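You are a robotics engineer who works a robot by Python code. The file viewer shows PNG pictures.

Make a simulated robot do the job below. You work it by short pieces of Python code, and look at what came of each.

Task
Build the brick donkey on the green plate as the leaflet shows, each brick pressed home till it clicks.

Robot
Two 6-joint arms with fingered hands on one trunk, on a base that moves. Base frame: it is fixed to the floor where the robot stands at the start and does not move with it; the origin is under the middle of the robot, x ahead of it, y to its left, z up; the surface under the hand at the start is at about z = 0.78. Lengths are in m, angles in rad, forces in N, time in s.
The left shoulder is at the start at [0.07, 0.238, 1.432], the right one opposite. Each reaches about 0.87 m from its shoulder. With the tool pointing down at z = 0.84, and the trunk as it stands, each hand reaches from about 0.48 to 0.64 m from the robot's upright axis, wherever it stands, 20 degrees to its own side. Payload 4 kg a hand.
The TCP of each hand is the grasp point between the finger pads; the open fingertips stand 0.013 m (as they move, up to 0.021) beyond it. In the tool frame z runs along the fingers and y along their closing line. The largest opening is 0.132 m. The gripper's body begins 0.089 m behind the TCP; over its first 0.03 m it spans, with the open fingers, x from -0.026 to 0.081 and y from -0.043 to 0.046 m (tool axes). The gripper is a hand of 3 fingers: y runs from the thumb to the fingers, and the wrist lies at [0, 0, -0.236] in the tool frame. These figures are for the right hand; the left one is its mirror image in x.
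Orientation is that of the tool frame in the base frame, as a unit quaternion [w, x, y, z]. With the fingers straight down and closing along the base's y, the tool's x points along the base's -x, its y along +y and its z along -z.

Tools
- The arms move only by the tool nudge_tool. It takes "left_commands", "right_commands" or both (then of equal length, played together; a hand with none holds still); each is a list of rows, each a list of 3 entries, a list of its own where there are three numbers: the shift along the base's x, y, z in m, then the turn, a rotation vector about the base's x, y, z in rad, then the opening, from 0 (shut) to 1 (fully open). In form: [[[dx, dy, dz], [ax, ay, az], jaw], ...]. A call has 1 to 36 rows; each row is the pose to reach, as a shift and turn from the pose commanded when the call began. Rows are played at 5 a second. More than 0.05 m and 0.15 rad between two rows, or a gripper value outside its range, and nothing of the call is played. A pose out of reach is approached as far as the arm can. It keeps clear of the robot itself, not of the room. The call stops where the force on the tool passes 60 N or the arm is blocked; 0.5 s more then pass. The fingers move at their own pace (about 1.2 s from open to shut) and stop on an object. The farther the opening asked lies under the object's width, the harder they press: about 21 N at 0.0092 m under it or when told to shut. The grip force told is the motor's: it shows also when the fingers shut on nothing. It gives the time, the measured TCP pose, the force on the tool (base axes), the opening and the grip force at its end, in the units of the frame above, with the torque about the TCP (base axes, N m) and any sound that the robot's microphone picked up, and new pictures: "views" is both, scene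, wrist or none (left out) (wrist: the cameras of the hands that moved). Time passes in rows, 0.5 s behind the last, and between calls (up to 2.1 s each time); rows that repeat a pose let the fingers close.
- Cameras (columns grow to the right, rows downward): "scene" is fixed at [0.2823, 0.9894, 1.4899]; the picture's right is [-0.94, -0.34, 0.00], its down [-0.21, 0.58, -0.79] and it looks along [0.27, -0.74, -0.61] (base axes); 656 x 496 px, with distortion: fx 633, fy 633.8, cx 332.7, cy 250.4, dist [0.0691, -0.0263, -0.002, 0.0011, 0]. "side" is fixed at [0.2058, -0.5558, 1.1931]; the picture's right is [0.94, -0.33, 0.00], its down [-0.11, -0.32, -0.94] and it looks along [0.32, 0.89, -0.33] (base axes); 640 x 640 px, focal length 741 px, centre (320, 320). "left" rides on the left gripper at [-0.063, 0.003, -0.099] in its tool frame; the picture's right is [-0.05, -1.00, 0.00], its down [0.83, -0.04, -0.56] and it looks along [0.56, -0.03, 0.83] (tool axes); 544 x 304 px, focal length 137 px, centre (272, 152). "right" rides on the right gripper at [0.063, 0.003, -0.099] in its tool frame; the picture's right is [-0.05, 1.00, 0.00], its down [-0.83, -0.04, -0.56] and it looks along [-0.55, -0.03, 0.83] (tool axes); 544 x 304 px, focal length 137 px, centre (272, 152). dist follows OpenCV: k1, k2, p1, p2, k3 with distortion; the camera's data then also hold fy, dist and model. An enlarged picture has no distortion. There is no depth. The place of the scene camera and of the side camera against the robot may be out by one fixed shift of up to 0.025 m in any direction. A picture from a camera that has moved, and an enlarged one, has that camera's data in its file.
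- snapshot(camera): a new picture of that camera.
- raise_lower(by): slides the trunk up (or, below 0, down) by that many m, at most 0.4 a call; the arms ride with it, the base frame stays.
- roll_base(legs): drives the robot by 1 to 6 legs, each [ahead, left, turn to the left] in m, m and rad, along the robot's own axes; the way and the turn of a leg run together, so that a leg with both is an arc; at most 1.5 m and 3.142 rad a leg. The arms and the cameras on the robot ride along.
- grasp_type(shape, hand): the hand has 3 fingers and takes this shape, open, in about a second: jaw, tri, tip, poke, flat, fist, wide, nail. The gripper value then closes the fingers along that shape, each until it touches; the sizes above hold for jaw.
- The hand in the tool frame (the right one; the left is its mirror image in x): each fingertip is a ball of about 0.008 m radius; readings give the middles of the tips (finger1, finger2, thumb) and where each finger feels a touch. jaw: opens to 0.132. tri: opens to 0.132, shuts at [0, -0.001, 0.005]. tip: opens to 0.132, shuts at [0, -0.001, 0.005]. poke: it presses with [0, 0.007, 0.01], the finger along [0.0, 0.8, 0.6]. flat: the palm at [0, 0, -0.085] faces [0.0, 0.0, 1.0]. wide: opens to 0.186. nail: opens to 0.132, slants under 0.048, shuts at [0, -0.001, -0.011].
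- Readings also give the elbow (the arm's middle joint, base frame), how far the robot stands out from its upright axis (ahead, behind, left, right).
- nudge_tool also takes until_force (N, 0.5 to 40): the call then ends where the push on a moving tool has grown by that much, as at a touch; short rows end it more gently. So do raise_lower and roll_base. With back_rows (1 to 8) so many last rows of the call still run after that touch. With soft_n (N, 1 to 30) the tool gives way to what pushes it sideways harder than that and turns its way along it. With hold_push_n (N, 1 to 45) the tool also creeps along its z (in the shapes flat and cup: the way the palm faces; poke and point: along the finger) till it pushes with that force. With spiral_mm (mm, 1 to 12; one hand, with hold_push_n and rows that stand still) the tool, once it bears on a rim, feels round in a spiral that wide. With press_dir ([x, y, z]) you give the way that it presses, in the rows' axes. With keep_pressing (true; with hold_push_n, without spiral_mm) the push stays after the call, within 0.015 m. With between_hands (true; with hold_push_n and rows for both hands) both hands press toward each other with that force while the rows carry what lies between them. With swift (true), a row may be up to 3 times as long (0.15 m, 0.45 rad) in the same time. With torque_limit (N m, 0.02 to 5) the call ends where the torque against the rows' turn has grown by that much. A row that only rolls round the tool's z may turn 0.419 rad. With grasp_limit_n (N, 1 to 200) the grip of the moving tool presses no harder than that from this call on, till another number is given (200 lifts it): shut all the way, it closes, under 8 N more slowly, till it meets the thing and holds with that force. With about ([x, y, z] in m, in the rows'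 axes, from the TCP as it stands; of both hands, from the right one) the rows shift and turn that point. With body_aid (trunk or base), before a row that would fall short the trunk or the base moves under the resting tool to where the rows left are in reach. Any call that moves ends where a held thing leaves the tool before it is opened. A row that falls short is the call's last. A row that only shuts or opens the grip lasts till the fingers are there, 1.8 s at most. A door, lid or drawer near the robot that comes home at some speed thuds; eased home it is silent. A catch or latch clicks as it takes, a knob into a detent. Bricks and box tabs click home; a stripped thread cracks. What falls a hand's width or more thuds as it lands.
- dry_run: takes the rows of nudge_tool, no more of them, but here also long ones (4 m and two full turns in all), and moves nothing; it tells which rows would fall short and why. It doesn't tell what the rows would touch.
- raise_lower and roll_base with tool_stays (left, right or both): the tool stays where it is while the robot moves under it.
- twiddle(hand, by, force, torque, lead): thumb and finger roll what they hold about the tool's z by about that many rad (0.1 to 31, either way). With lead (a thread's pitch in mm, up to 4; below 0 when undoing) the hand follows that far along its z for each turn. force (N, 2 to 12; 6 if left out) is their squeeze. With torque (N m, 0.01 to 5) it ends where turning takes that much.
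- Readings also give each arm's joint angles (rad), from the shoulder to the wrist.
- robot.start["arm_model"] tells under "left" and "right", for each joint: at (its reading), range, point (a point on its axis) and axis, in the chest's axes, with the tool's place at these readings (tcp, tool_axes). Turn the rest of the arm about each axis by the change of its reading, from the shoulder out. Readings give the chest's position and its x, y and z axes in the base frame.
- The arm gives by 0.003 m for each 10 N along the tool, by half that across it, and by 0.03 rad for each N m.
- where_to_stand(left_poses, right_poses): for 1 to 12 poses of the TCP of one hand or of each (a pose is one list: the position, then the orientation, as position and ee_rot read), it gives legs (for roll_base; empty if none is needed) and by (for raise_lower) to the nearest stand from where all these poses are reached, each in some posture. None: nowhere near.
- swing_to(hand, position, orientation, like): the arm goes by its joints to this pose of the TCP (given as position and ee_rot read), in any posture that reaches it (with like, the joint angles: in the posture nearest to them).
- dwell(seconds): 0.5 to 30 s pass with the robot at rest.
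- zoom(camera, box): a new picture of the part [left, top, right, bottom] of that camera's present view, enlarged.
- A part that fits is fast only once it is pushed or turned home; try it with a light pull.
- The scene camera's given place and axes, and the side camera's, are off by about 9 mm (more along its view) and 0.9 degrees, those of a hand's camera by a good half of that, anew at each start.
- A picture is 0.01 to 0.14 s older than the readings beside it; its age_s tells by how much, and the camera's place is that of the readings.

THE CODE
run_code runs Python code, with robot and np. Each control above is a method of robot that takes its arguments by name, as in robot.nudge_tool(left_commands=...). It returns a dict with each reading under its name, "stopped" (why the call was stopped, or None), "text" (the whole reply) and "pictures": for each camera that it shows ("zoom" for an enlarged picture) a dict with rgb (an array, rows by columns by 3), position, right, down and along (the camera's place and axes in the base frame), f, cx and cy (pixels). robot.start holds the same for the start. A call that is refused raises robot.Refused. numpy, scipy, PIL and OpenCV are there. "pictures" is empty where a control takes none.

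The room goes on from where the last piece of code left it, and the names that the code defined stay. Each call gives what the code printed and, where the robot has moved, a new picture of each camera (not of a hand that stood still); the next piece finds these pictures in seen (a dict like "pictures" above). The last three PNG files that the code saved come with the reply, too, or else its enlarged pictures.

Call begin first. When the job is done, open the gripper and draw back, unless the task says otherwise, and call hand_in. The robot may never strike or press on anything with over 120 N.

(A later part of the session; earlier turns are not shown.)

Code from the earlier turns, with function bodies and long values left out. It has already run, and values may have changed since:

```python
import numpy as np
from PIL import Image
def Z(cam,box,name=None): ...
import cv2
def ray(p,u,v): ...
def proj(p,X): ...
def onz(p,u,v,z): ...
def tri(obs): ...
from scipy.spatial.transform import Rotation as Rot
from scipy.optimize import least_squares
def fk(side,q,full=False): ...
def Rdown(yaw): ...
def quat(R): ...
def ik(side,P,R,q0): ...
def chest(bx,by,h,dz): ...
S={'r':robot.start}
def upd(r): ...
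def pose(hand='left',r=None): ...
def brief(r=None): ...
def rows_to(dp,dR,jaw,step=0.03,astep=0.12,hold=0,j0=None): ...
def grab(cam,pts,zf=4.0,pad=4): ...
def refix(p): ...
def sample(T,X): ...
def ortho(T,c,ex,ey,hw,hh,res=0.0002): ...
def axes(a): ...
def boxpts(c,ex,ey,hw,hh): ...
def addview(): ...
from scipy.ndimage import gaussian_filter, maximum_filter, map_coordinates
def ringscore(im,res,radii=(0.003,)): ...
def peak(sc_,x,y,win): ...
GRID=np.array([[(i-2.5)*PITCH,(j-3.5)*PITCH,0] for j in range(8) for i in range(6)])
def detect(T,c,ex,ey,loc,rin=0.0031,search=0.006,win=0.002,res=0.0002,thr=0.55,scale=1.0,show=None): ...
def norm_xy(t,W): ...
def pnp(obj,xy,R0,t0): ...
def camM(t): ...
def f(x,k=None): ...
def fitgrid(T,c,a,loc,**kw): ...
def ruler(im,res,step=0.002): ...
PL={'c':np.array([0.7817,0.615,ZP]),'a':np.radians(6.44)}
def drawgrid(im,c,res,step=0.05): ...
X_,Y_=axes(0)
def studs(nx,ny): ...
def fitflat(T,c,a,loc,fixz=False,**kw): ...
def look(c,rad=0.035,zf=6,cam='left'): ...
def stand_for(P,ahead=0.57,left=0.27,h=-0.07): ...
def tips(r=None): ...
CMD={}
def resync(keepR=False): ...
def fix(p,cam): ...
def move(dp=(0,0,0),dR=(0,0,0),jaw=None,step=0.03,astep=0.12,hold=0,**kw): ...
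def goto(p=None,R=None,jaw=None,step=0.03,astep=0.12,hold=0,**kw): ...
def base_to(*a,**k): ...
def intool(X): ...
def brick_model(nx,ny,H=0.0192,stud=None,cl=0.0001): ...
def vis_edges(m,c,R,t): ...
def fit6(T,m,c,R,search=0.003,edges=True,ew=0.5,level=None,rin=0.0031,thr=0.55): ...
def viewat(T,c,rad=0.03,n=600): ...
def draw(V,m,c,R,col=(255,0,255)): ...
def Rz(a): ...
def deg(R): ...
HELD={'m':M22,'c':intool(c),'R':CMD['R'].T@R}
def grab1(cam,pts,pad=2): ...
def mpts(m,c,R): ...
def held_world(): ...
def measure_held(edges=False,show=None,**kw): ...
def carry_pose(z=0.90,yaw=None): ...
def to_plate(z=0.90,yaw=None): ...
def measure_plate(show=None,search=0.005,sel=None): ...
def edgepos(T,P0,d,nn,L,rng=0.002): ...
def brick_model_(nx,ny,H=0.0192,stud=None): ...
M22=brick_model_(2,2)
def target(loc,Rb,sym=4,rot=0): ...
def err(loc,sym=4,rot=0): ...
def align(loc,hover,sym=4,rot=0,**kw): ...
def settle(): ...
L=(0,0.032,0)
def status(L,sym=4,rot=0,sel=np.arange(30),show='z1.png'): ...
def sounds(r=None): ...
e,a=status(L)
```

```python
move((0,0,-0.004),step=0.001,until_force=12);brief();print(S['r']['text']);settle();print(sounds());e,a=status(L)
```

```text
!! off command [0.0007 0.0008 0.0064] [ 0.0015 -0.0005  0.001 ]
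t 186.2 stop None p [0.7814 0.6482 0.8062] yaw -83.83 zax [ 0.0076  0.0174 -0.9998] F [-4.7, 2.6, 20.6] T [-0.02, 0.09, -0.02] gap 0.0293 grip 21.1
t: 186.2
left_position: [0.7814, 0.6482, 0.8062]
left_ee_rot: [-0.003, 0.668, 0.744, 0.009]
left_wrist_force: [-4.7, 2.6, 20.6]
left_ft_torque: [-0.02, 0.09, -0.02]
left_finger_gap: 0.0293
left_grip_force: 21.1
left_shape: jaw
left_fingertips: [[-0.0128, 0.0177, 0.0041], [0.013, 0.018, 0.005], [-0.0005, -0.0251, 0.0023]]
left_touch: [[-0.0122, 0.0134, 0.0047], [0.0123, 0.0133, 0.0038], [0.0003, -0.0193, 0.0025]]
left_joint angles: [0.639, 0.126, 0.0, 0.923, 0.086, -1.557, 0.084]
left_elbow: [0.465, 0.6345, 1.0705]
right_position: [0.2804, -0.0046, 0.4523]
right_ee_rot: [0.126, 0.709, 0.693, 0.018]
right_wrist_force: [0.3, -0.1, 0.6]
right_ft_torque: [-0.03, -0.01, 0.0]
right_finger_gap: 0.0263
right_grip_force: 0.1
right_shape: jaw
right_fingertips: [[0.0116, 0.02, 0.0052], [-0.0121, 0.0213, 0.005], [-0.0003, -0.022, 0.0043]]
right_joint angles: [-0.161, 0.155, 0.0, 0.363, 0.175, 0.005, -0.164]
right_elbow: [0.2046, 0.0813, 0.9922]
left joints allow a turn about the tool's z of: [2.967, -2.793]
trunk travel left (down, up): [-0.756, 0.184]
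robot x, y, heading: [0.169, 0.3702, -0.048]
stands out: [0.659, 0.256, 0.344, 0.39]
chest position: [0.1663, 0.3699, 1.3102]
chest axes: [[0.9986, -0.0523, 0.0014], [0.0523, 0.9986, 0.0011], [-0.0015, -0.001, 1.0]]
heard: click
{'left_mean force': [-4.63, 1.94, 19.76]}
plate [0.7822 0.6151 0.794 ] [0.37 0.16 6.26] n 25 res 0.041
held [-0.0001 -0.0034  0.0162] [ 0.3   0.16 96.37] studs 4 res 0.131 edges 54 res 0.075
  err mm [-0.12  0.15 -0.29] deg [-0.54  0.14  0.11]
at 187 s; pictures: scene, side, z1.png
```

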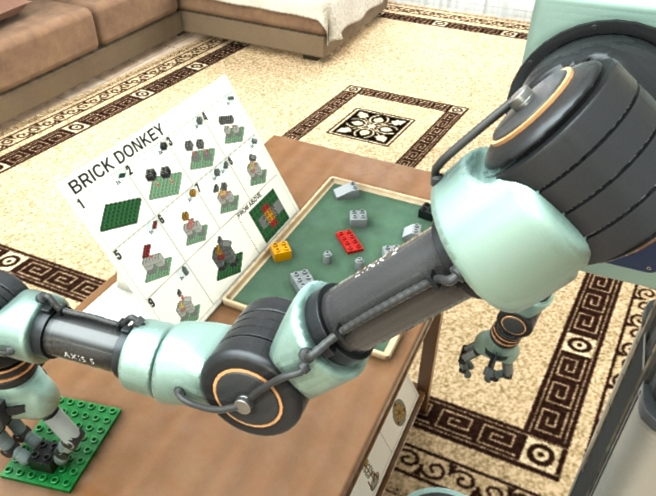

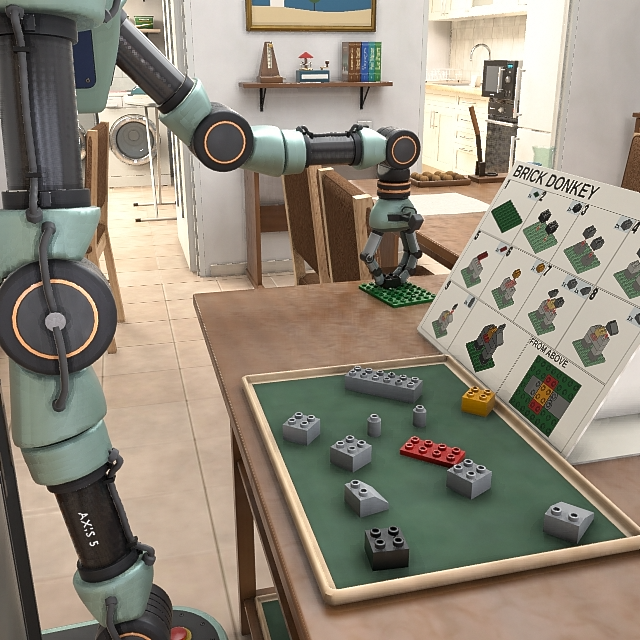

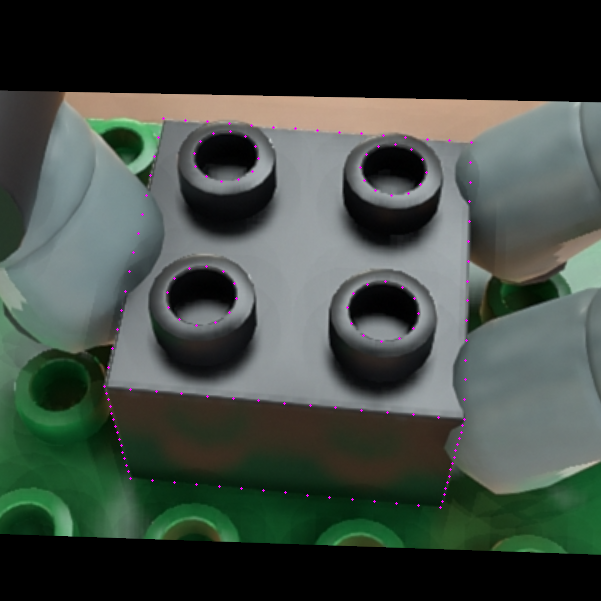

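```python
HEARD=[]
def upd(r):
    S['r']=r
    for l in r['text'].split('\n'):
        if l.startswith('heard'): HEARD.append((r['t'],l));print('>>>',r['t'],l)
    return r
def fz():
    settle();return np.array(S['r']['left_mean force'])
def raw(dp,jaw=None,step=0.002,**kw):
    if jaw is None: jaw=S['jaw']
    S['jaw']=jaw
    return upd(robot.nudge_tool(left_commands=rows_to(np.array(dp,float),np.zeros(3),jaw,step),**kw))
def unload(to=2.0):
    for i in range(4):
        F=fz()
        if F[2]<to+1.5: break
        raw((0,0,(F[2]-to)*0.00033))
    print('unloaded',F);resync(keepR=True)
def release(jaw=0.34,up=0.05):
    unload();move(jaw=jaw,hold=1);brief();move((0,0,0.015),step=0.005);move((0,0,up-0.015));settle();resync()
release()
measure_plate(search=0.003,sel=np.arange(30))
def check(m,loc,rot=0,sym=4,show='z1.png',**kw):
    c,R=target(loc,PL['R']@Rz(rot),1,rot);T=grab1('left',mpts(m,c,R),pad=4)
    c2,R2=fit6(T,m,c,R,**kw)
    print('placed err',(PL['R'].T@(c2-c)*1000).round(2),deg(R.T@R2),S['fit'])
    if show: Image.fromarray(draw(viewat(T,c+R[:,2]*m['H']*0.6,rad=max(0.03,np.abs(m['st'][:,:2]).max()+0.018)),m,c,R)).save(show)
check(M22,L)
def to_tray(P,yaw,ahead=0.56,left=0.28,z=0.90,jaw=0.36):
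    if CMD['p'][2]<z-0.01: goto([CMD['p'][0],CMD['p'][1],z])
    x,y,h=stand_for(P,ahead,left)
    bx,by,_=S['r']['robot x, y, heading']
    if bx>0.06: base_to(min(0.04,max(x,0.0)),by,-0.07)
    R=Rdown(yaw)
    # turn by the way that keeps the last joint in range
    y0=np.arctan2(-CMD['R'][1,0],-CMD['R'][0,0]);w=lambda a:(a+np.pi/2+np.pi)%(2*np.pi)-np.pi
    if abs(w(yaw)-w(y0))>2.6: goto(carry_pose(z),Rdown(-np.pi/2+(w(yaw)+w(y0))/2))
    goto(carry_pose(z),R,jaw=jaw)
    if x>0.06:
        base_to(0.04,y,h)
    base_to(x,y,h)
B2=np.array([0.445,-0.072,0.811]);aB=np.radians(-10)
print(stand_for(B2,0.5,0.2))
```

```text
unloaded [-1.16  0.63  4.3 ]
t 192.2 stop None p [0.7808 0.648  0.8037] yaw -84.00 zax [ 0.0036  0.0129 -0.9999] F [0.0, 0.3, -0.4] T [0.0, -0.03, -0.01] gap 0.0455 grip 0.0
plate [0.7823 0.6143 0.7937] [0.07 0.01 6.15] n 30 res 0.019
placed err [-0.02  0.19 -0.5 ] [-0.36  0.08  0.05] studs 4 res 0.113 edges 60 res 0.054
(np.float64(-0.06776406959414633), np.float64(-0.23653877638188953), -0.07)
at 195 s; pictures: scene, left, side, z1.png
```

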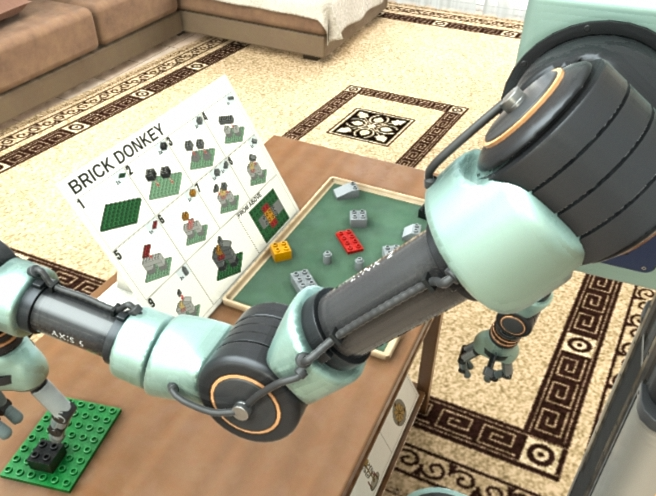

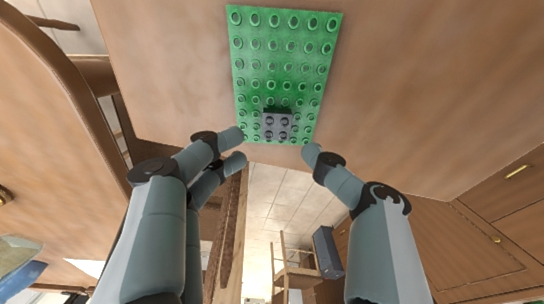

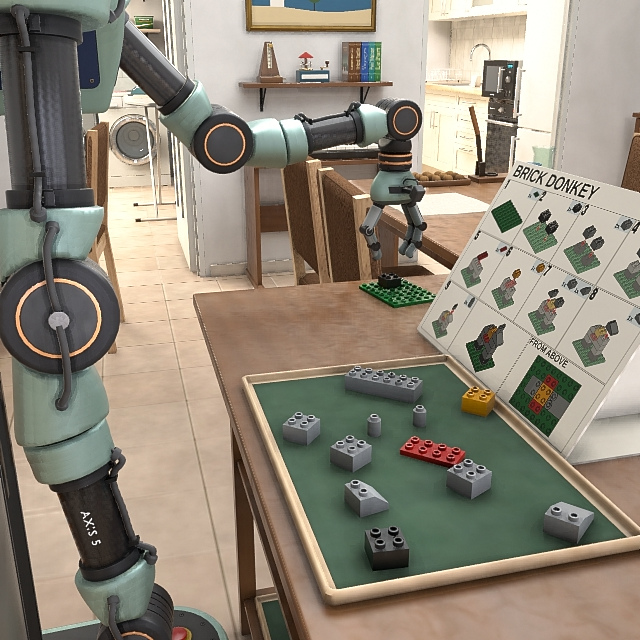

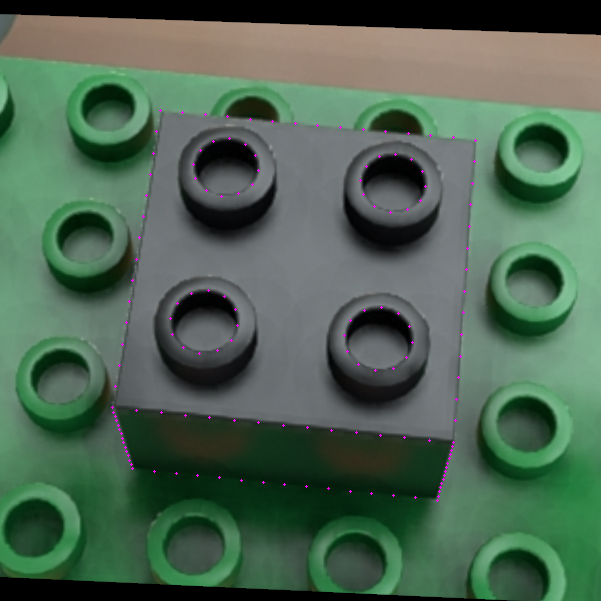

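```python
def unload(to=0.3):
    for i in range(5):
        F=fz()
        if F[2]<to+1.0: break
        raw((0,0,(F[2]-to)*0.00036))
    print('unloaded',F);resync(keepR=True)
goto([CMD['p'][0],CMD['p'][1],0.90])
base_to(0.03,0.37,-0.07)
goto(carry_pose(0.90),Rdown(np.radians(-150)),jaw=0.36)
base_to(0.0,-0.24,-0.07)
q=robot.snapshot(camera='right')['pictures']['right']
gx,gy=np.meshgrid(np.arange(-1.2,0.6,0.003),np.arange(0.2,-1.4,-0.003))
G=np.stack([gx,gy,0*gx],-1);im=sample([q],G);im[(G-q['position'])@q['along']<0.02]=0
Image.fromarray(im).save('z1.png')
```

```text
base [0.0294, 0.3704, -0.076] None
base [0.0042, -0.2374, -0.077] None
at 205 s; pictures: scene, right, left, side, z1.png
```

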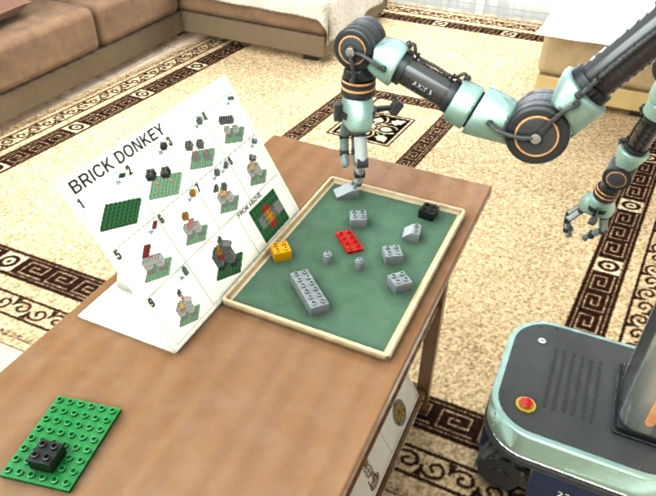

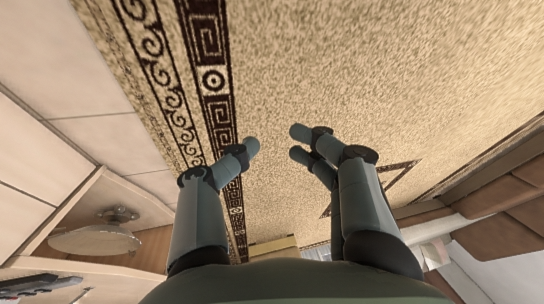

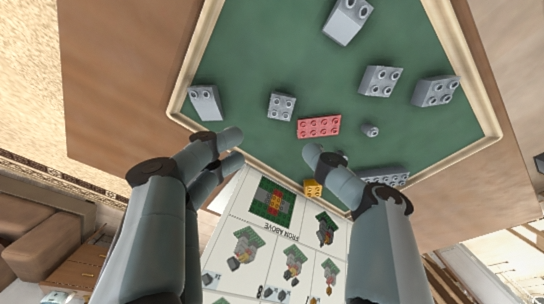

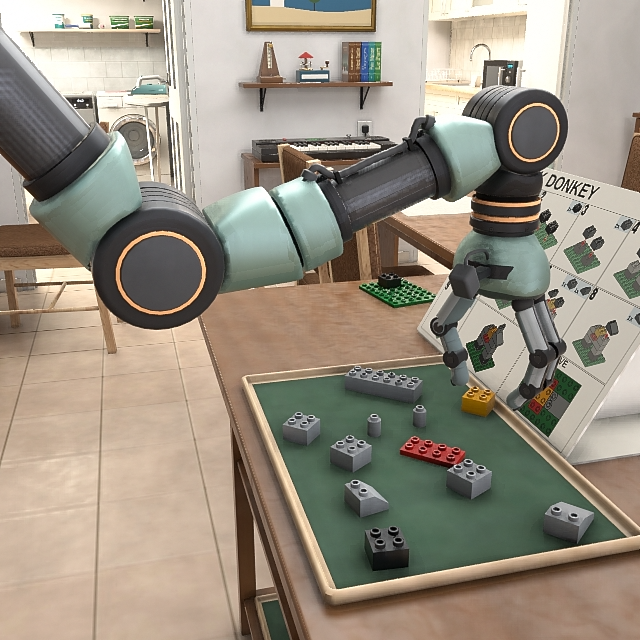

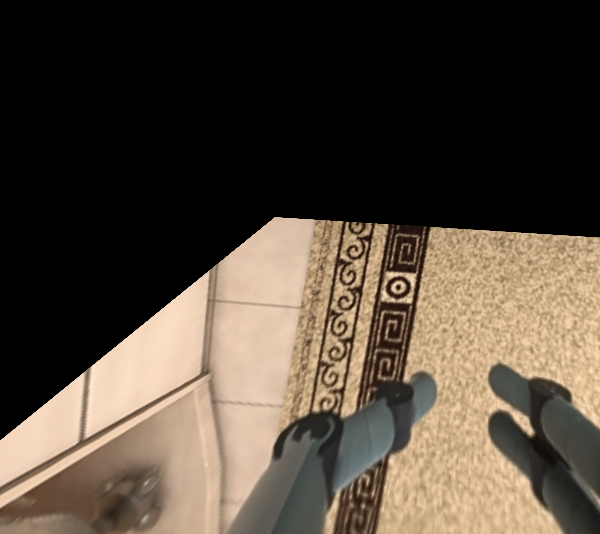

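```python
base_to(*stand_for(B2,0.51,0.24))
goto(B2+[0,0,0.05],Rdown(aB+np.pi));brief()
T=look(B2,0.05,4)
B2,aB,n,e=fitflat(T,B2,aB,studs(2,2),search=0.007,show='z1.png');print(B2,np.degrees(aB),n,e,S['sco'])
def footprint(T,c,yaw,gap=0.044,z=0.80,rad=0.06,name='z2.png',ztip=0):
    c0=np.array([c[0],c[1],z]);im=ortho(T,c0,X_,Y_,rad,rad,0.00025);R=Rdown(yaw);n=(im.shape[0]-1)/2
    for q in [(0.012,gap/2+0.008),(-0.012,gap/2+0.008),(0,-gap/2-0.008)]:
        d=R@np.array([q[0],q[1],0]);cv2.circle(im,(int(n+d[0]/0.00025),int(n-d[1]/0.00025)),32,(255,255,0),1)
    Image.fromarray(im).save(name)
footprint(T,B2,aB+np.pi)
```

```text
base [-0.0827, -0.2731, -0.077] None
!! off command [ 0.0036 -0.0033 -0.0028] [0.0022 0.0018 0.0003]
t 209.2 stop None p [ 0.4486 -0.0753  0.8582] yaw 170.02 zax [-0.0018  0.0022 -1.    ] F [0.5, -0.4, -0.2] T [0.02, 0.02, 0.02] gap 0.0481 grip 0.1
[ 0.4457 -0.0726  0.8117] -9.911196812031974 4 0.014232460604683675 [0.8441 0.7294 0.9056 0.7058]
at 210 s; pictures: scene, right, left, side, z1.png, z2.png
```

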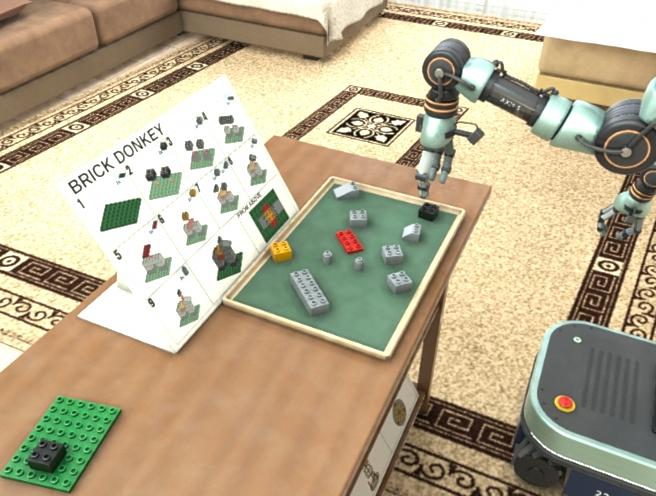

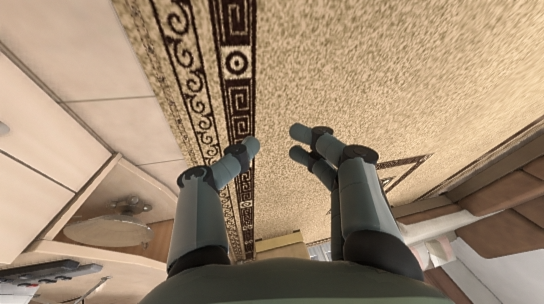

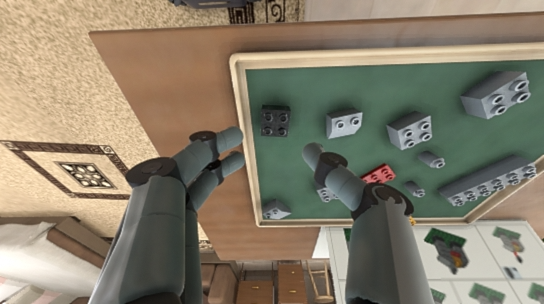

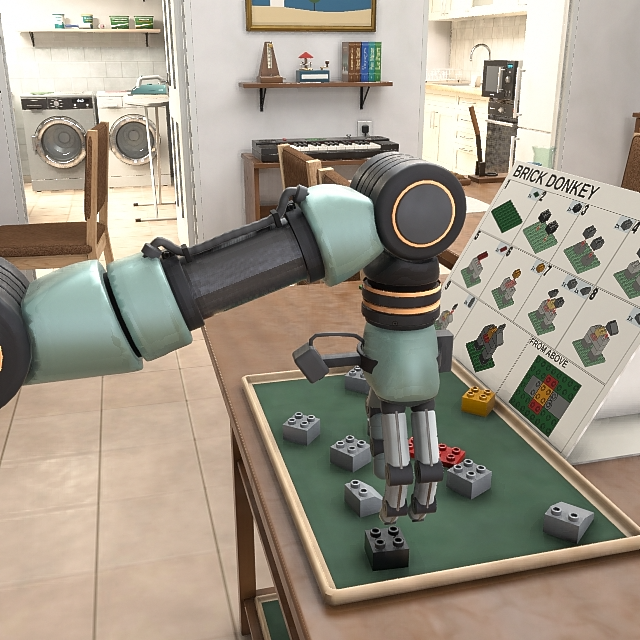

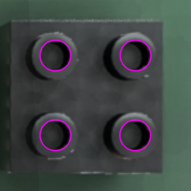

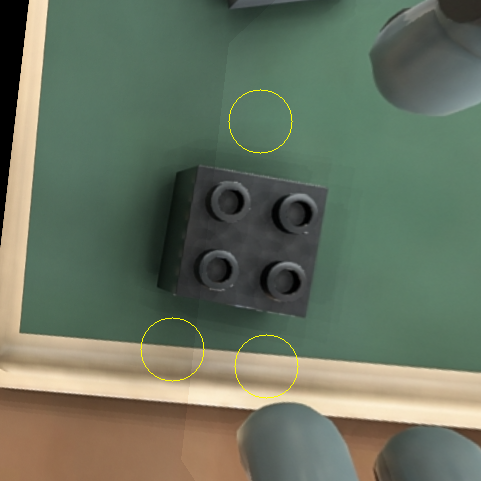

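```python
def locate(c,a,loc,search=0.006,show=None,**kw):
    settle();ex,ey=axes(a);loc=np.array(loc)
    T=grab1('left',boxpts(c,ex,ey,np.abs(loc[:,0]).max()+search+0.006,np.abs(loc[:,1]).max()+search+0.006))
    c,a,n,e=fitflat(T,c,a,loc,search=search,show=show,**kw)
    print('loc',c,'%.1f'%np.degrees(a),n,'%.3f'%e,'in tool',intool(c));S['T']=T
    assert n>=min(len(loc),3) and e<0.15
    return c,a
def approach(c,a,loc,dyaw,off=(0,-0.001,-0.005),jaw=0.33,hover=0.025):
    """dyaw: tool yaw minus part angle; off: stud-plane centre in the tool frame"""
    off=np.array(off)
    R=Rdown(a+dyaw);goto(c-R@off+[0,0,hover],R,jaw=jaw);c,a=locate(c,a,loc,0.007)
    R=Rdown(a+dyaw);goto(c-R@off+[0,0,0.013],R,step=0.008);c,a=locate(c,a,loc,0.004)
    R=Rdown(a+dyaw);r=goto(c-R@off,R,step=0.004,until_force=3);assert not r['stopped'],r['stopped']
    c,a=locate(c,a,loc,0.003)
    d=c-CMD['R']@off-CMD['p']
    if np.linalg.norm(d)>0.0008:
        move(d*0.8);c,a=locate(c,a,loc,0.003)
    return c,a
def close_lift(c,a,m,force=21,pre=0.26,zring=None):
    move(jaw=pre);move(jaw=0.0,hold=2,grasp_limit_n=force);brief();tips()
    HELD.update(m=m,c=intool(c-[0,0,m['st'][0,2]])+[0,-0.0015,0],R=CMD['R'].T@Rz(a))
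    move((0,0,0.024),step=0.008);move((0,0,0.03));settle();brief()
    measure_held(edges=True,show='z1.png')
goto(B2+[0,0,0.04],Rdown(aB-np.pi/2))
B2,aB=approach(B2,aB,studs(2,2),-np.pi/2)
close_lift(B2,aB,M22)
```

```text
loc [ 0.4474 -0.0741  0.8116] -10.0 4 0.016 in tool [-0.0011  0.0008  0.0202]
loc [ 0.4465 -0.0743  0.8112] -10.1 4 0.025 in tool [-0.0004 -0.0018  0.0084]
loc [ 0.4471 -0.0749  0.8128] -10.2 4 0.080 in tool [-0.0005 -0.0003 -0.0066]
loc [ 0.4474 -0.0748  0.8132] -10.3 4 0.082 in tool [ 0.0001 -0.0006 -0.0058]
t 220.0 stop None p [ 0.4454 -0.0716  0.8061] yaw -99.98 zax [ 0.0059  0.0023 -1.    ] F [0.3, -0.7, -1.0] T [0.04, 0.06, 0.01] gap 0.0296 grip 21.1
tips [[-0.0117, 0.0222, 0.0058], [0.0121, 0.0226, 0.0055], [-0.0012, -0.0209, 0.003]] ['left_touch: [[-0.0121, 0.0173, 0.0045], [0.0122, 0.017, 0.0054], [0.0006, -0.0155, 0.0026]]']
t 222.3 stop None p [ 0.4447 -0.0726  0.8601] yaw -99.98 zax [ 0.0059  0.0023 -1.    ] F [-0.2, -0.7, -0.2] T [-0.02, -0.01, 0.0] gap 0.0296 grip 21.0
held [0.0012 0.0005 0.0186] [ -0.5    0.92 -10.07] studs 4 res 0.153 edges 52 res 0.054
at 222 s; pictures: scene, left, side, z1.png
```

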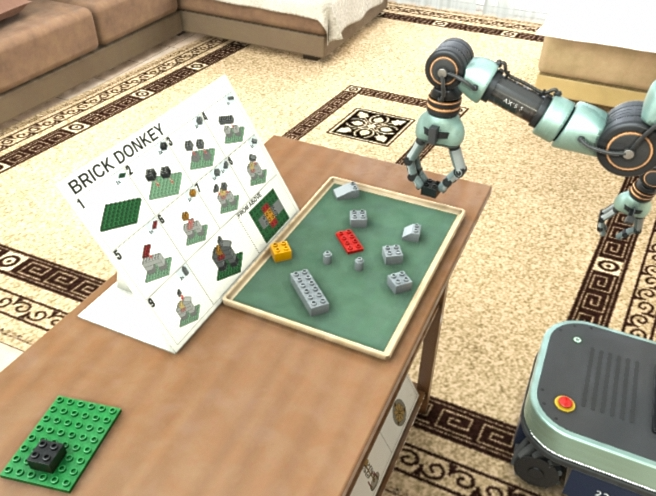

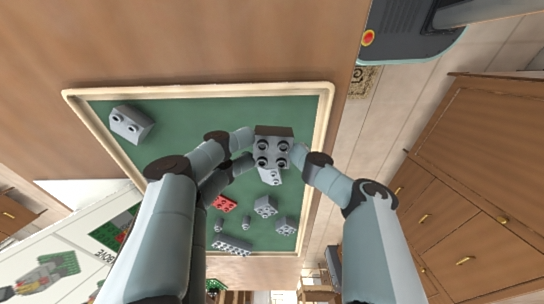

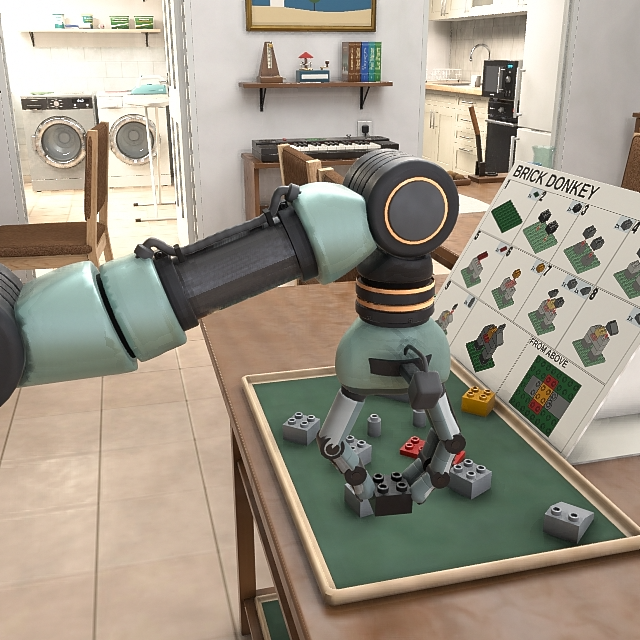

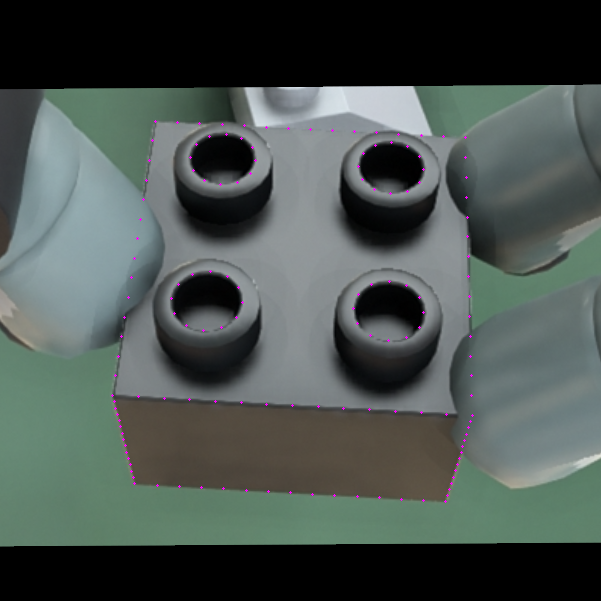

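```python
COVER=[(x,y) for x in (-0.008,0.008) for y in (0.024,0.04)]
def measure_plate(show=None,search=0.003,sel=None,quiet=False):
    ex,ey=PL['R'][:,0],PL['R'][:,1];T=grab('left',boxpts(PL['c'],ex,ey,0.05,0.066),4.5)
    G=np.array([g for g in GRID if not any(abs(g[0]-x)<1e-3 and abs(g[1]-y)<1e-3 for x,y in COVER)])
    t=T[0];M=camM(t);c=PL['c'].copy();R=PL['R'].copy()
    for it in range(2):
        idx,W=detect(T,c,R[:,0],R[:,1],G,search=search if it==0 else 0.0006,thr=0.68,win=0.0014 if it==0 else 0.0007,show=show)
        xy=norm_xy(t,W)
        def f(x):
            R2=Rot.from_rotvec(x[3:]).as_matrix()@R
            P=(G[idx]@R2.T+x[:3]-t['position'])@M
            return np.r_[((P[:,:2]/P[:,2:]-xy)*P[:,2:]*1000).ravel(),R2[:2,2]*8]
        s=least_squares(f,np.r_[c,0,0,0],loss='soft_l1',f_scale=0.1);s=least_squares(f,s.x,loss='cauchy',f_scale=0.08)
        c=s.x[:3];R=Rot.from_rotvec(s.x[3:]).as_matrix()@R
    res=np.linalg.norm(s.fun[:-2].reshape(-1,2),axis=1);good=(res<0.15).sum()
    if not quiet: print('plate',c,deg(R),'n',len(idx),'good',good)
    assert good>=6,'plate not found'
    PL['c']=c;PL['R']=R;PL['a']=np.arctan2(R[1,0],R[0,0]);S['Tp']=T
    return c,R
def status(L,sym=4,rot=0,show='z1.png',**kw):
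    measure_plate();measure_held(edges=True,show=show,**kw);return err(L,sym,rot)
def prealign(L,sym=4,rot=0,hv=(0.03,0.014),low=0.007,**kw):
    align(L,hv[0]+0.01,sym,rot);settle();measure_plate(search=0.006,show='z2.png');measure_held(edges=True,**kw)
    align(L,hv[1],sym,rot,step=0.01);settle();e,a=status(L,sym,rot,**kw)
    for i in range(5):
        g=0.8 if i==0 else 0.55
        dR=-np.radians(PL['R']@(a*(np.abs(a)>[0.6,0.6,0.3])))*0.8
        cb,_=held_world();dp=PL['R']@np.array([-e[0]*g,-e[1]*g,low*1000-e[2]])/1000-np.cross(dR,cb-CMD['p'])
        move(dp,dR,step=0.005);settle();e,a=status(L,sym,rot,**kw)
        if np.hypot(e[0],e[1])<0.55 and np.abs(a).max()<1.0: break
    return e,a
def seat(L,e,sym=4,rot=0,force=4,**kw):
    move(PL['R']@np.array([-e[0]*0.5,-e[1]*0.5,-e[2]-2])/1000,step=0.001,until_force=force);brief();settle()
    return status(L,sym,rot,**kw)
def press(fmax=26,step=0.003,nmax=8):
    n0=len(HEARD)
    for i in range(nmax):
        raw((0,0,-step),step=0.001);F=fz();print('  press F',F,'z',S['r']['left_position'][2])
        if len(HEARD)>n0 or F[2]>fmax: break
    resync(keepR=True);return len(HEARD)>n0
to_plate()
L=(0,-0.032,0);e,a=prealign(L)
```

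```text
base [0.05, 0.354, -0.094] None
base [0.1668, 0.3675, -0.06] None
plate [0.7848 0.6128 0.7917] [-0.11  0.07  6.3 ] n 20 good 19
held [0.0011 0.0005 0.0183] [0.46 0.35 6.23] studs 4 res 0.113 edges 51 res 0.053
plate [0.7855 0.6121 0.7911] [-0.18 -0.11  6.38] n 21 good 16
held [0.0008 0.0007 0.0181] [-0.39 -0.41  6.33] studs 4 res 0.115 edges 54 res 0.064
  err mm [-0.41  0.5  14.73] deg [-0.21 -0.3  -0.05]
plate [0.785  0.6129 0.7907] [-0.2  -0.13  6.38] n 22 good 17
held [0.0008 0.0004 0.0181] [-0.31  0.27  6.24] studs 4 res 0.104 edges 52 res 0.052
  err mm [ 0.05 -0.72  7.41] deg [-0.11  0.4  -0.13]
plate [0.7853 0.6129 0.7914] [-0.23 -0.18  6.37] n 23 good 20
held [0.0009 0.0009 0.0183] [-0.22  3.17  6.29] studs 4 res 0.053 edges 54 res 0.086
  err mm [ 0.1  -0.23  6.03] deg [ 0.01  3.35 -0.07]
plate [0.7836 0.6125 0.7911] [-0.16  0.    6.37] n 22 good 20
held [0.0008 0.0009 0.018 ] [-0.21  0.73  6.32] studs 4 res 0.060 edges 56 res 0.082
  err mm [ 1.8  -0.    7.73] deg [-0.06  0.73 -0.05]
plate [0.7838 0.6124 0.7914] [-0.23 -0.17  6.35] n 23 good 22
held [0.0009 0.0009 0.0181] [-0.27  0.22  6.29] studs 4 res 0.059 edges 54 res 0.057
  err mm [0.63 0.16 6.59] deg [-0.04  0.39 -0.06]
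plate [0.7849 0.6123 0.7918] [-0.26 -0.12  6.38] n 24 good 23
held [0.0009 0.0006 0.0184] [-0.34 -0.7   6.24] studs 4 res 0.074 edges 52 res 0.060
  err mm [-1.07  0.31  6.27] deg [-0.08 -0.57 -0.15]
at 241 s; pictures: scene, right, left, side, z2.png, z1.png
```

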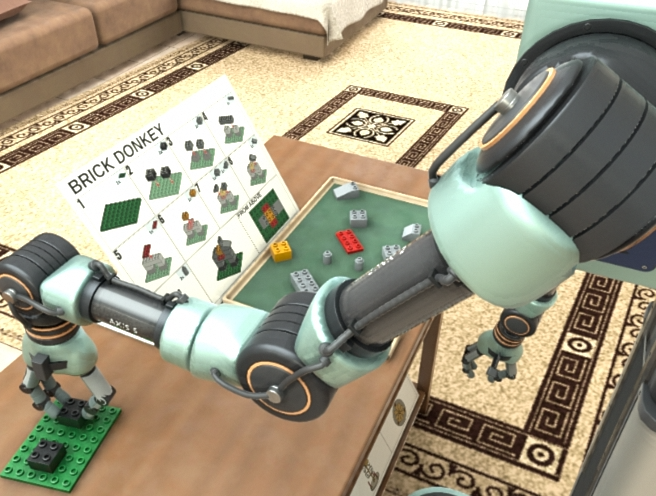

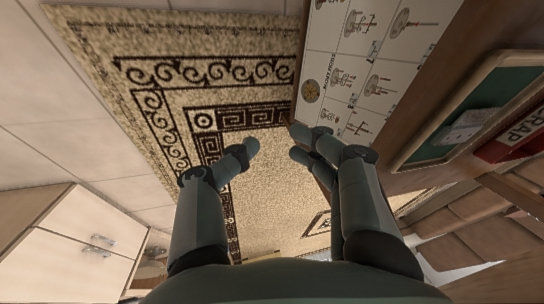

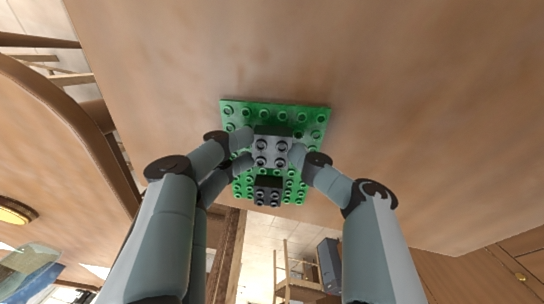

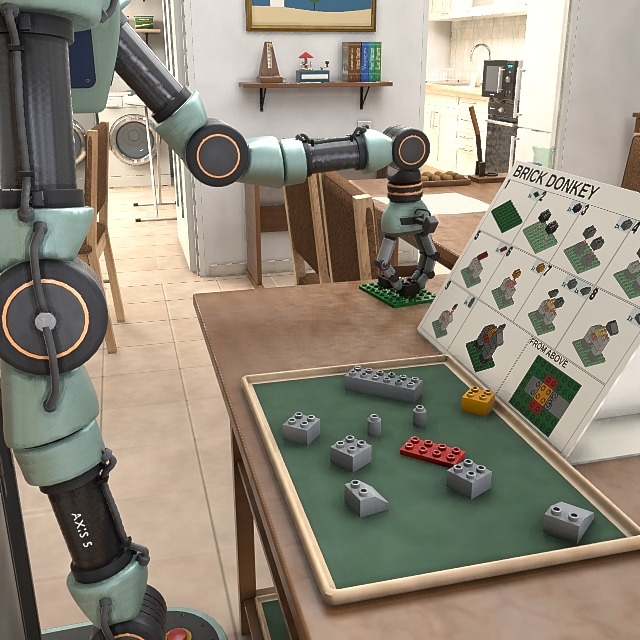

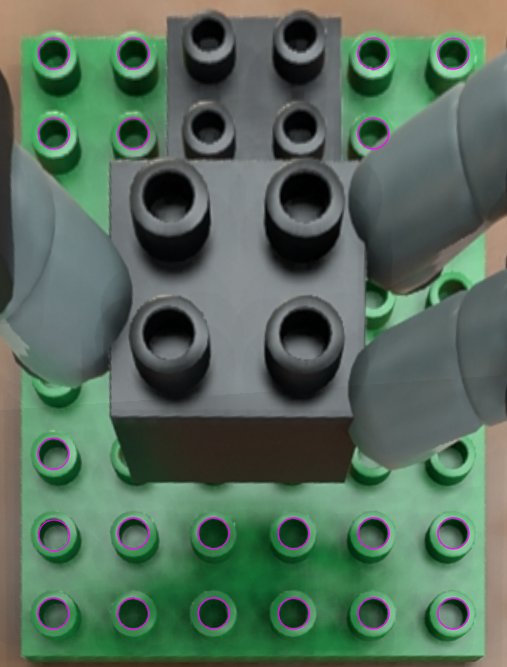

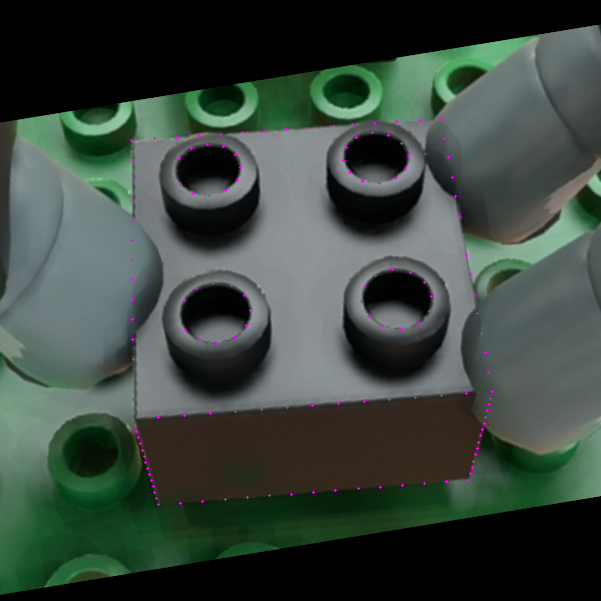

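```python
brief();tips();print(deg(HELD['R']))
move(jaw=0.0,hold=1,grasp_limit_n=13);brief();tips();settle();e,a=status(L);print(deg(HELD['R']))
```

```text
t 240.8 stop None p [0.7821 0.5807 0.8142] yaw -83.90 zax [ 0.0743  0.0139 -0.9971] F [0.3, -0.5, 0.6] T [-0.02, 0.02, 0.03] gap 0.0289 grip 21.3
tips [[-0.0119, 0.0231, 0.0049], [0.0117, 0.0228, 0.0049], [-0.0003, -0.0206, 0.0028]] ['left_touch: [[-0.0126, 0.0179, 0.0054], [0.0118, 0.0175, 0.0047], [0.0, -0.0143, 0.0032]]']
[179.65  -3.76  89.98]
t 241.7 stop None p [0.7822 0.5806 0.8143] yaw -83.90 zax [ 0.0743  0.0139 -0.9971] F [0.2, 1.3, 0.0] T [0.0, 0.0, 0.03] gap 0.029 grip 13.6
tips [[-0.0119, 0.0231, 0.0049], [0.0117, 0.0228, 0.0049], [0.0007, -0.0212, 0.0026]] ['left_touch: [[-0.0122, 0.0164, 0.0055], [0.0119, 0.0169, 0.0054], [-0.0004, -0.0147, 0.0033]]']
plate [0.7848 0.6123 0.7916] [-0.19 -0.13  6.36] n 23 good 21
held [0.0009 0.0004 0.0186] [-0.19 -2.36  6.24] studs 4 res 0.062 edges 55 res 0.098
  err mm [-1.22  0.26  6.18] deg [-0.   -2.23 -0.13]
[179.79  -2.09  89.98]
at 242 s; pictures: scene, side, z1.png
```

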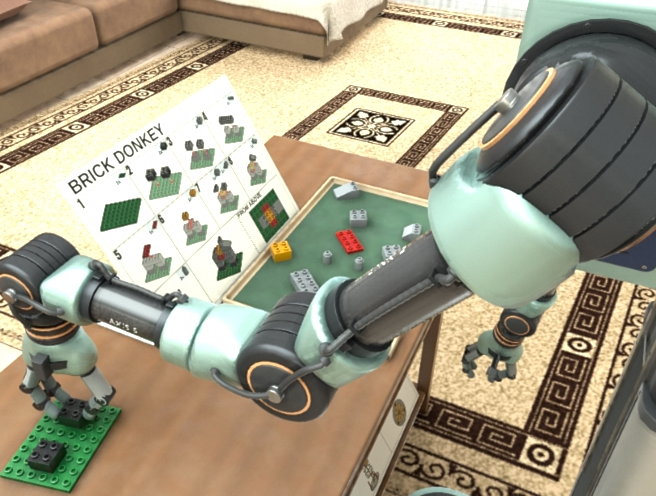

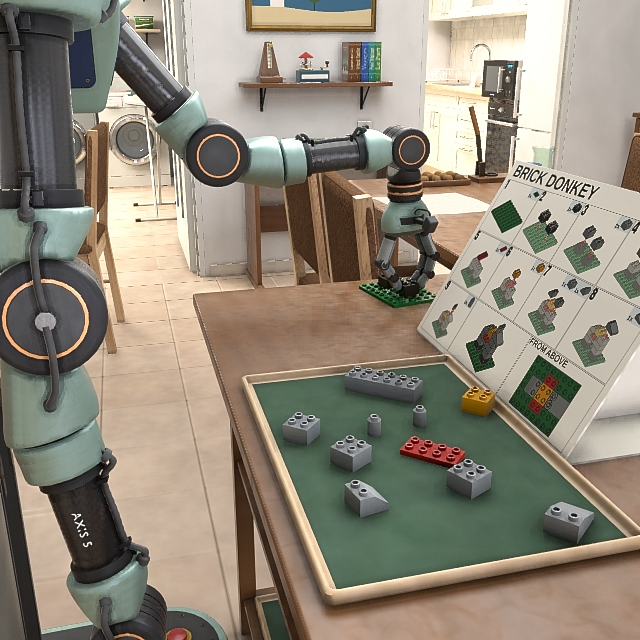

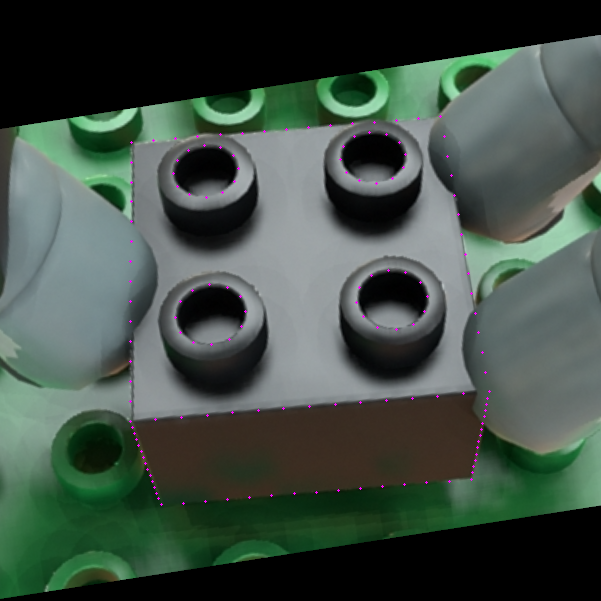

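```python
def occluded(t,X):
    if 'tool' not in t: return False
    p,R=t['tool'];v=X-t['position'];D=np.linalg.norm(v);v=v/D
    for q in S['r']['left_fingertips']:
        q=np.array(q);sg=np.sign(q[1])
        for b,r in ((q,0.0088),(q+[0,sg*0.006,-0.006],0.009),(q+[0,sg*0.014,-0.014],0.010)):
            w=p+R@b-t['position'];s_=w@v
            if s_<D+0.006 and np.linalg.norm(w-s_*v)<r: return True
    return False
def edge_cands(T,m,c,R,rng):
    t=T[0];EP=[];EN=[]
    o=np.arange(-rng-0.0004,rng+0.00041,0.00005)
    for a,b in vis_edges(m,c,R,t):
        L=np.linalg.norm(b-a);n=max(3,int(L/0.0022));d=(b-a)/L
        for s_ in (np.arange(n)+0.5)/n:
            q=a+(b-a)*(0.06+0.88*s_);X=c+R@q
            if occluded(t,X): continue
            v=X-t['position'];v/=np.linalg.norm(v);nn=np.cross(R@d,v);nn/=np.linalg.norm(nn)
            G=X+o[None,:,None]*nn+np.linspace(-0.0009,0.0009,7)[:,None,None]*(R@d)
            pr=np.log(sample(T,G).astype(float).mean(0)+12)
            g=np.linalg.norm(gaussian_filter(pr,(2.5,0),order=(1,0),mode='nearest'),axis=1)[7:-7]
            ks=[k for k in range(1,len(g)-1) if g[k]>=g[k-1] and g[k]>g[k+1] and g[k]>max(0.008,0.3*g.max())]
            ks=sorted(ks,key=lambda k:-g[k])[:3]
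            if not ks: continue
            ks=(ks*3)[:3];pn=np.cross(R@d,X+o[7+np.array(ks)][:,None]*nn-t['position']);pn/=np.linalg.norm(pn,axis=1)[:,None]
            EP.append(q);EN.append(pn)
    return np.array(EP).reshape(-1,3),np.array(EN).reshape(-1,3,3)
def fit6(T,m,c,R,search=0.003,edges=True,rin=0.0031,thr=0.55,prior=2.0,starts=(0,-3,3),Rp=None):
    t=T[0];M=camM(t);c=np.array(c,float);R=R.copy();st=m['st'];Rp=R.copy() if Rp is None else Rp;mid=st.mean(0)
    for it,(se,rng) in enumerate([(search,0),(0.001,0.0022),(0.0006,0.0008)]):
        idx,W=detect(T,c+R@np.array([0,0,st[0,2]]),R[:,0],R[:,1],st,rin=rin,search=se,win=0.001 if it else 0.0018,thr=thr)
        ok=[k for k,i in enumerate(idx) if not occluded(t,c+R@st[i])]
        idx,W=idx[ok],W[ok]
        assert len(idx)>0,'no studs'
        xy=norm_xy(t,W)
        EP,EN=edge_cands(T,m,c,R,rng) if (edges and rng) else (np.zeros((0,3)),np.zeros((0,3,3)))
        cm=c+R@mid
        def f(x):
            R2=Rot.from_rotvec(x[3:]).as_matrix()@R;c2=x[:3]-R2@mid
            P=(st[idx]@R2.T+c2-t['position'])@M
            r1=((P[:,:2]/P[:,2:]-xy)*P[:,2:]*1000).ravel()*1.5
            dd=((EP@R2.T+c2-t['position'])[:,None,:]*EN).sum(2)*1000
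            r2=dd[np.arange(len(dd)),np.abs(dd).argmin(1)]*0.7 if len(dd) else np.zeros(0)
            r3=Rot.from_matrix(R2@Rp.T).as_rotvec()*np.array([1,1,0.1])*(60 if it==0 else prior)
            return np.r_[r1,r2,r3,(x[:3]-cm)*(10 if len(st)>2 else 60)]
        best=None
        for a1 in (starts if it==1 else (0,)):
            for a2 in (starts if it==1 else (0,)):
                s=least_squares(f,np.r_[cm,np.radians(a1),np.radians(a2),0],loss='cauchy' if it else 'soft_l1',f_scale=0.12,x_scale=[1e-3]*3+[0.03]*3)
                if best is None or s.cost<best.cost: best=s
        s=best;R=Rot.from_rotvec(s.x[3:]).as_matrix()@R;c=s.x[:3]-R@mid
    n=len(idx);er=np.abs(s.fun[2*n:2*n+len(EP)])/0.7
    S['fit']='studs %d res %.3f edges %d inl %d res %.3f'%(n,np.abs(s.fun[:2*n]).mean()/1.5,len(EP),(er<0.15).sum(),np.median(er) if len(EP) else 0)
    return c,R
for i in range(3): e,a=status(L);print(deg(HELD['R']))
```

```text
plate [0.7848 0.6124 0.7916] [-0.19 -0.17  6.35] n 24 good 21
held [0.0008 0.0004 0.0186] [-0.41 -2.46  6.22] studs 4 res 0.129 edges 71 inl 63 res 0.046
  err mm [-1.19  0.17  6.3 ] deg [-0.23 -2.29 -0.14]
[179.57  -2.    89.99]
plate [0.7848 0.6124 0.7916] [-0.2  -0.17  6.35] n 24 good 21
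held [0.0008 0.0004 0.0186] [-0.4  -2.35  6.29] studs 4 res 0.091 edges 71 inl 64 res 0.039
  err mm [-1.22  0.2   6.25] deg [-0.2  -2.18 -0.07]
[179.59  -2.1   89.92]
plate [0.7848 0.6124 0.7916] [-0.19 -0.17  6.35] n 24 good 22
held [0.0008 0.0004 0.0186] [-0.42 -2.46  6.21] studs 4 res 0.129 edges 71 inl 64 res 0.039
  err mm [-1.19  0.17  6.29] deg [-0.23 -2.29 -0.15]
[179.56  -2.    90.01]
at 242 s; pictures: z1.png
```

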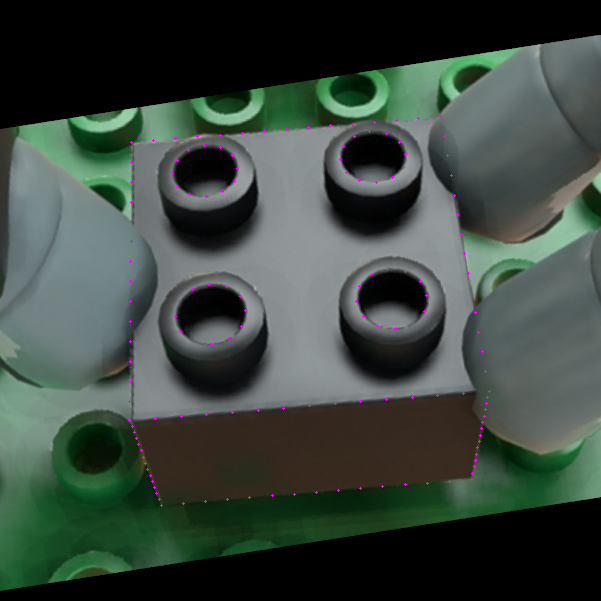

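```python
def fine(L,e,a,sym=4,rot=0,low=0.007,n=5,tol=0.55,**kw):
    for i in range(n):
        g=0.8 if np.hypot(e[0],e[1])>1.5 else 0.55
        dR=-np.radians(PL['R']@(a*(np.abs(a)>[0.6,0.6,0.3])))*0.85
        cb,_=held_world();dp=PL['R']@np.array([-e[0]*g,-e[1]*g,low*1000-e[2]])/1000-np.cross(dR,cb-CMD['p'])
        move(dp,dR,step=0.005);settle();e,a=status(L,sym,rot,**kw)
        if np.hypot(e[0],e[1])<tol and np.abs(a).max()<1.0: break
    return e,a
e,a=fine(L,e,a)
if np.hypot(e[0],e[1])<0.8: e,a=seat(L,e)
```

```text
plate [0.7848 0.6124 0.7915] [0.07 0.27 6.35] n 23 good 21
held [0.0008 0.0003 0.0186] [-0.43 -0.29  6.32] studs 4 res 0.116 edges 71 inl 63 res 0.043
  err mm [-0.62  0.11  7.24] deg [-0.51 -0.56 -0.04]
!! off command [-0.0043  0.0017  0.0021] [-0.0024 -0.0044 -0.0008]
plate [0.7815 0.6143 0.7935] [-0.02  0.05  6.24] n 24 good 21
held [0.0008 0.0003 0.0186] [-0.61 -0.55  6.21] studs 4 res 0.106 edges 71 inl 62 res 0.040
  err mm [-0.61  0.07  7.45] deg [-0.59 -0.6  -0.04]
plate [0.7812 0.6137 0.7941] [-0.03  0.05  6.26] n 23 good 20
held [0.0008 0.0003 0.0186] [-0.58 -0.61  6.12] studs 4 res 0.132 edges 71 inl 65 res 0.038
  err mm [0.1  0.64 6.51] deg [-0.54 -0.66 -0.14]
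plate [0.7811 0.6137 0.7948] [-0.44 -0.37  6.27] n 22 good 18
held [0.0008 0.0003 0.0186] [-0.6   0.12  6.25] studs 4 res 0.090 edges 71 inl 63 res 0.033
  err mm [0.09 0.24 6.08] deg [-0.16  0.5  -0.01]
t 248.0 stop stopped in row 7 (left hand): the force on the tool changed by as much as was asked; the commanded pose now lies on the row's line, as far along as the tool got p [0.7841 0.5815 0.8111] yaw -83.83 zax [ 0.0308  0.0073 -0.9995] F [-0.2, -0.1, 0.6] T [-0.02, 0.02, -0.04] gap 0.0287 grip 12.8
plate [0.7817 0.6143 0.7938] [-0.38 -0.4   6.29] n 24 good 21
held [0.001  0.0002 0.0186] [-0.18  0.24  6.22] studs 4 res 0.093 edges 71 inl 65 res 0.049
  err mm [-0.11  0.26  2.97] deg [ 0.21  0.64 -0.07]
at 249 s; pictures: scene, left, side, z1.png
```

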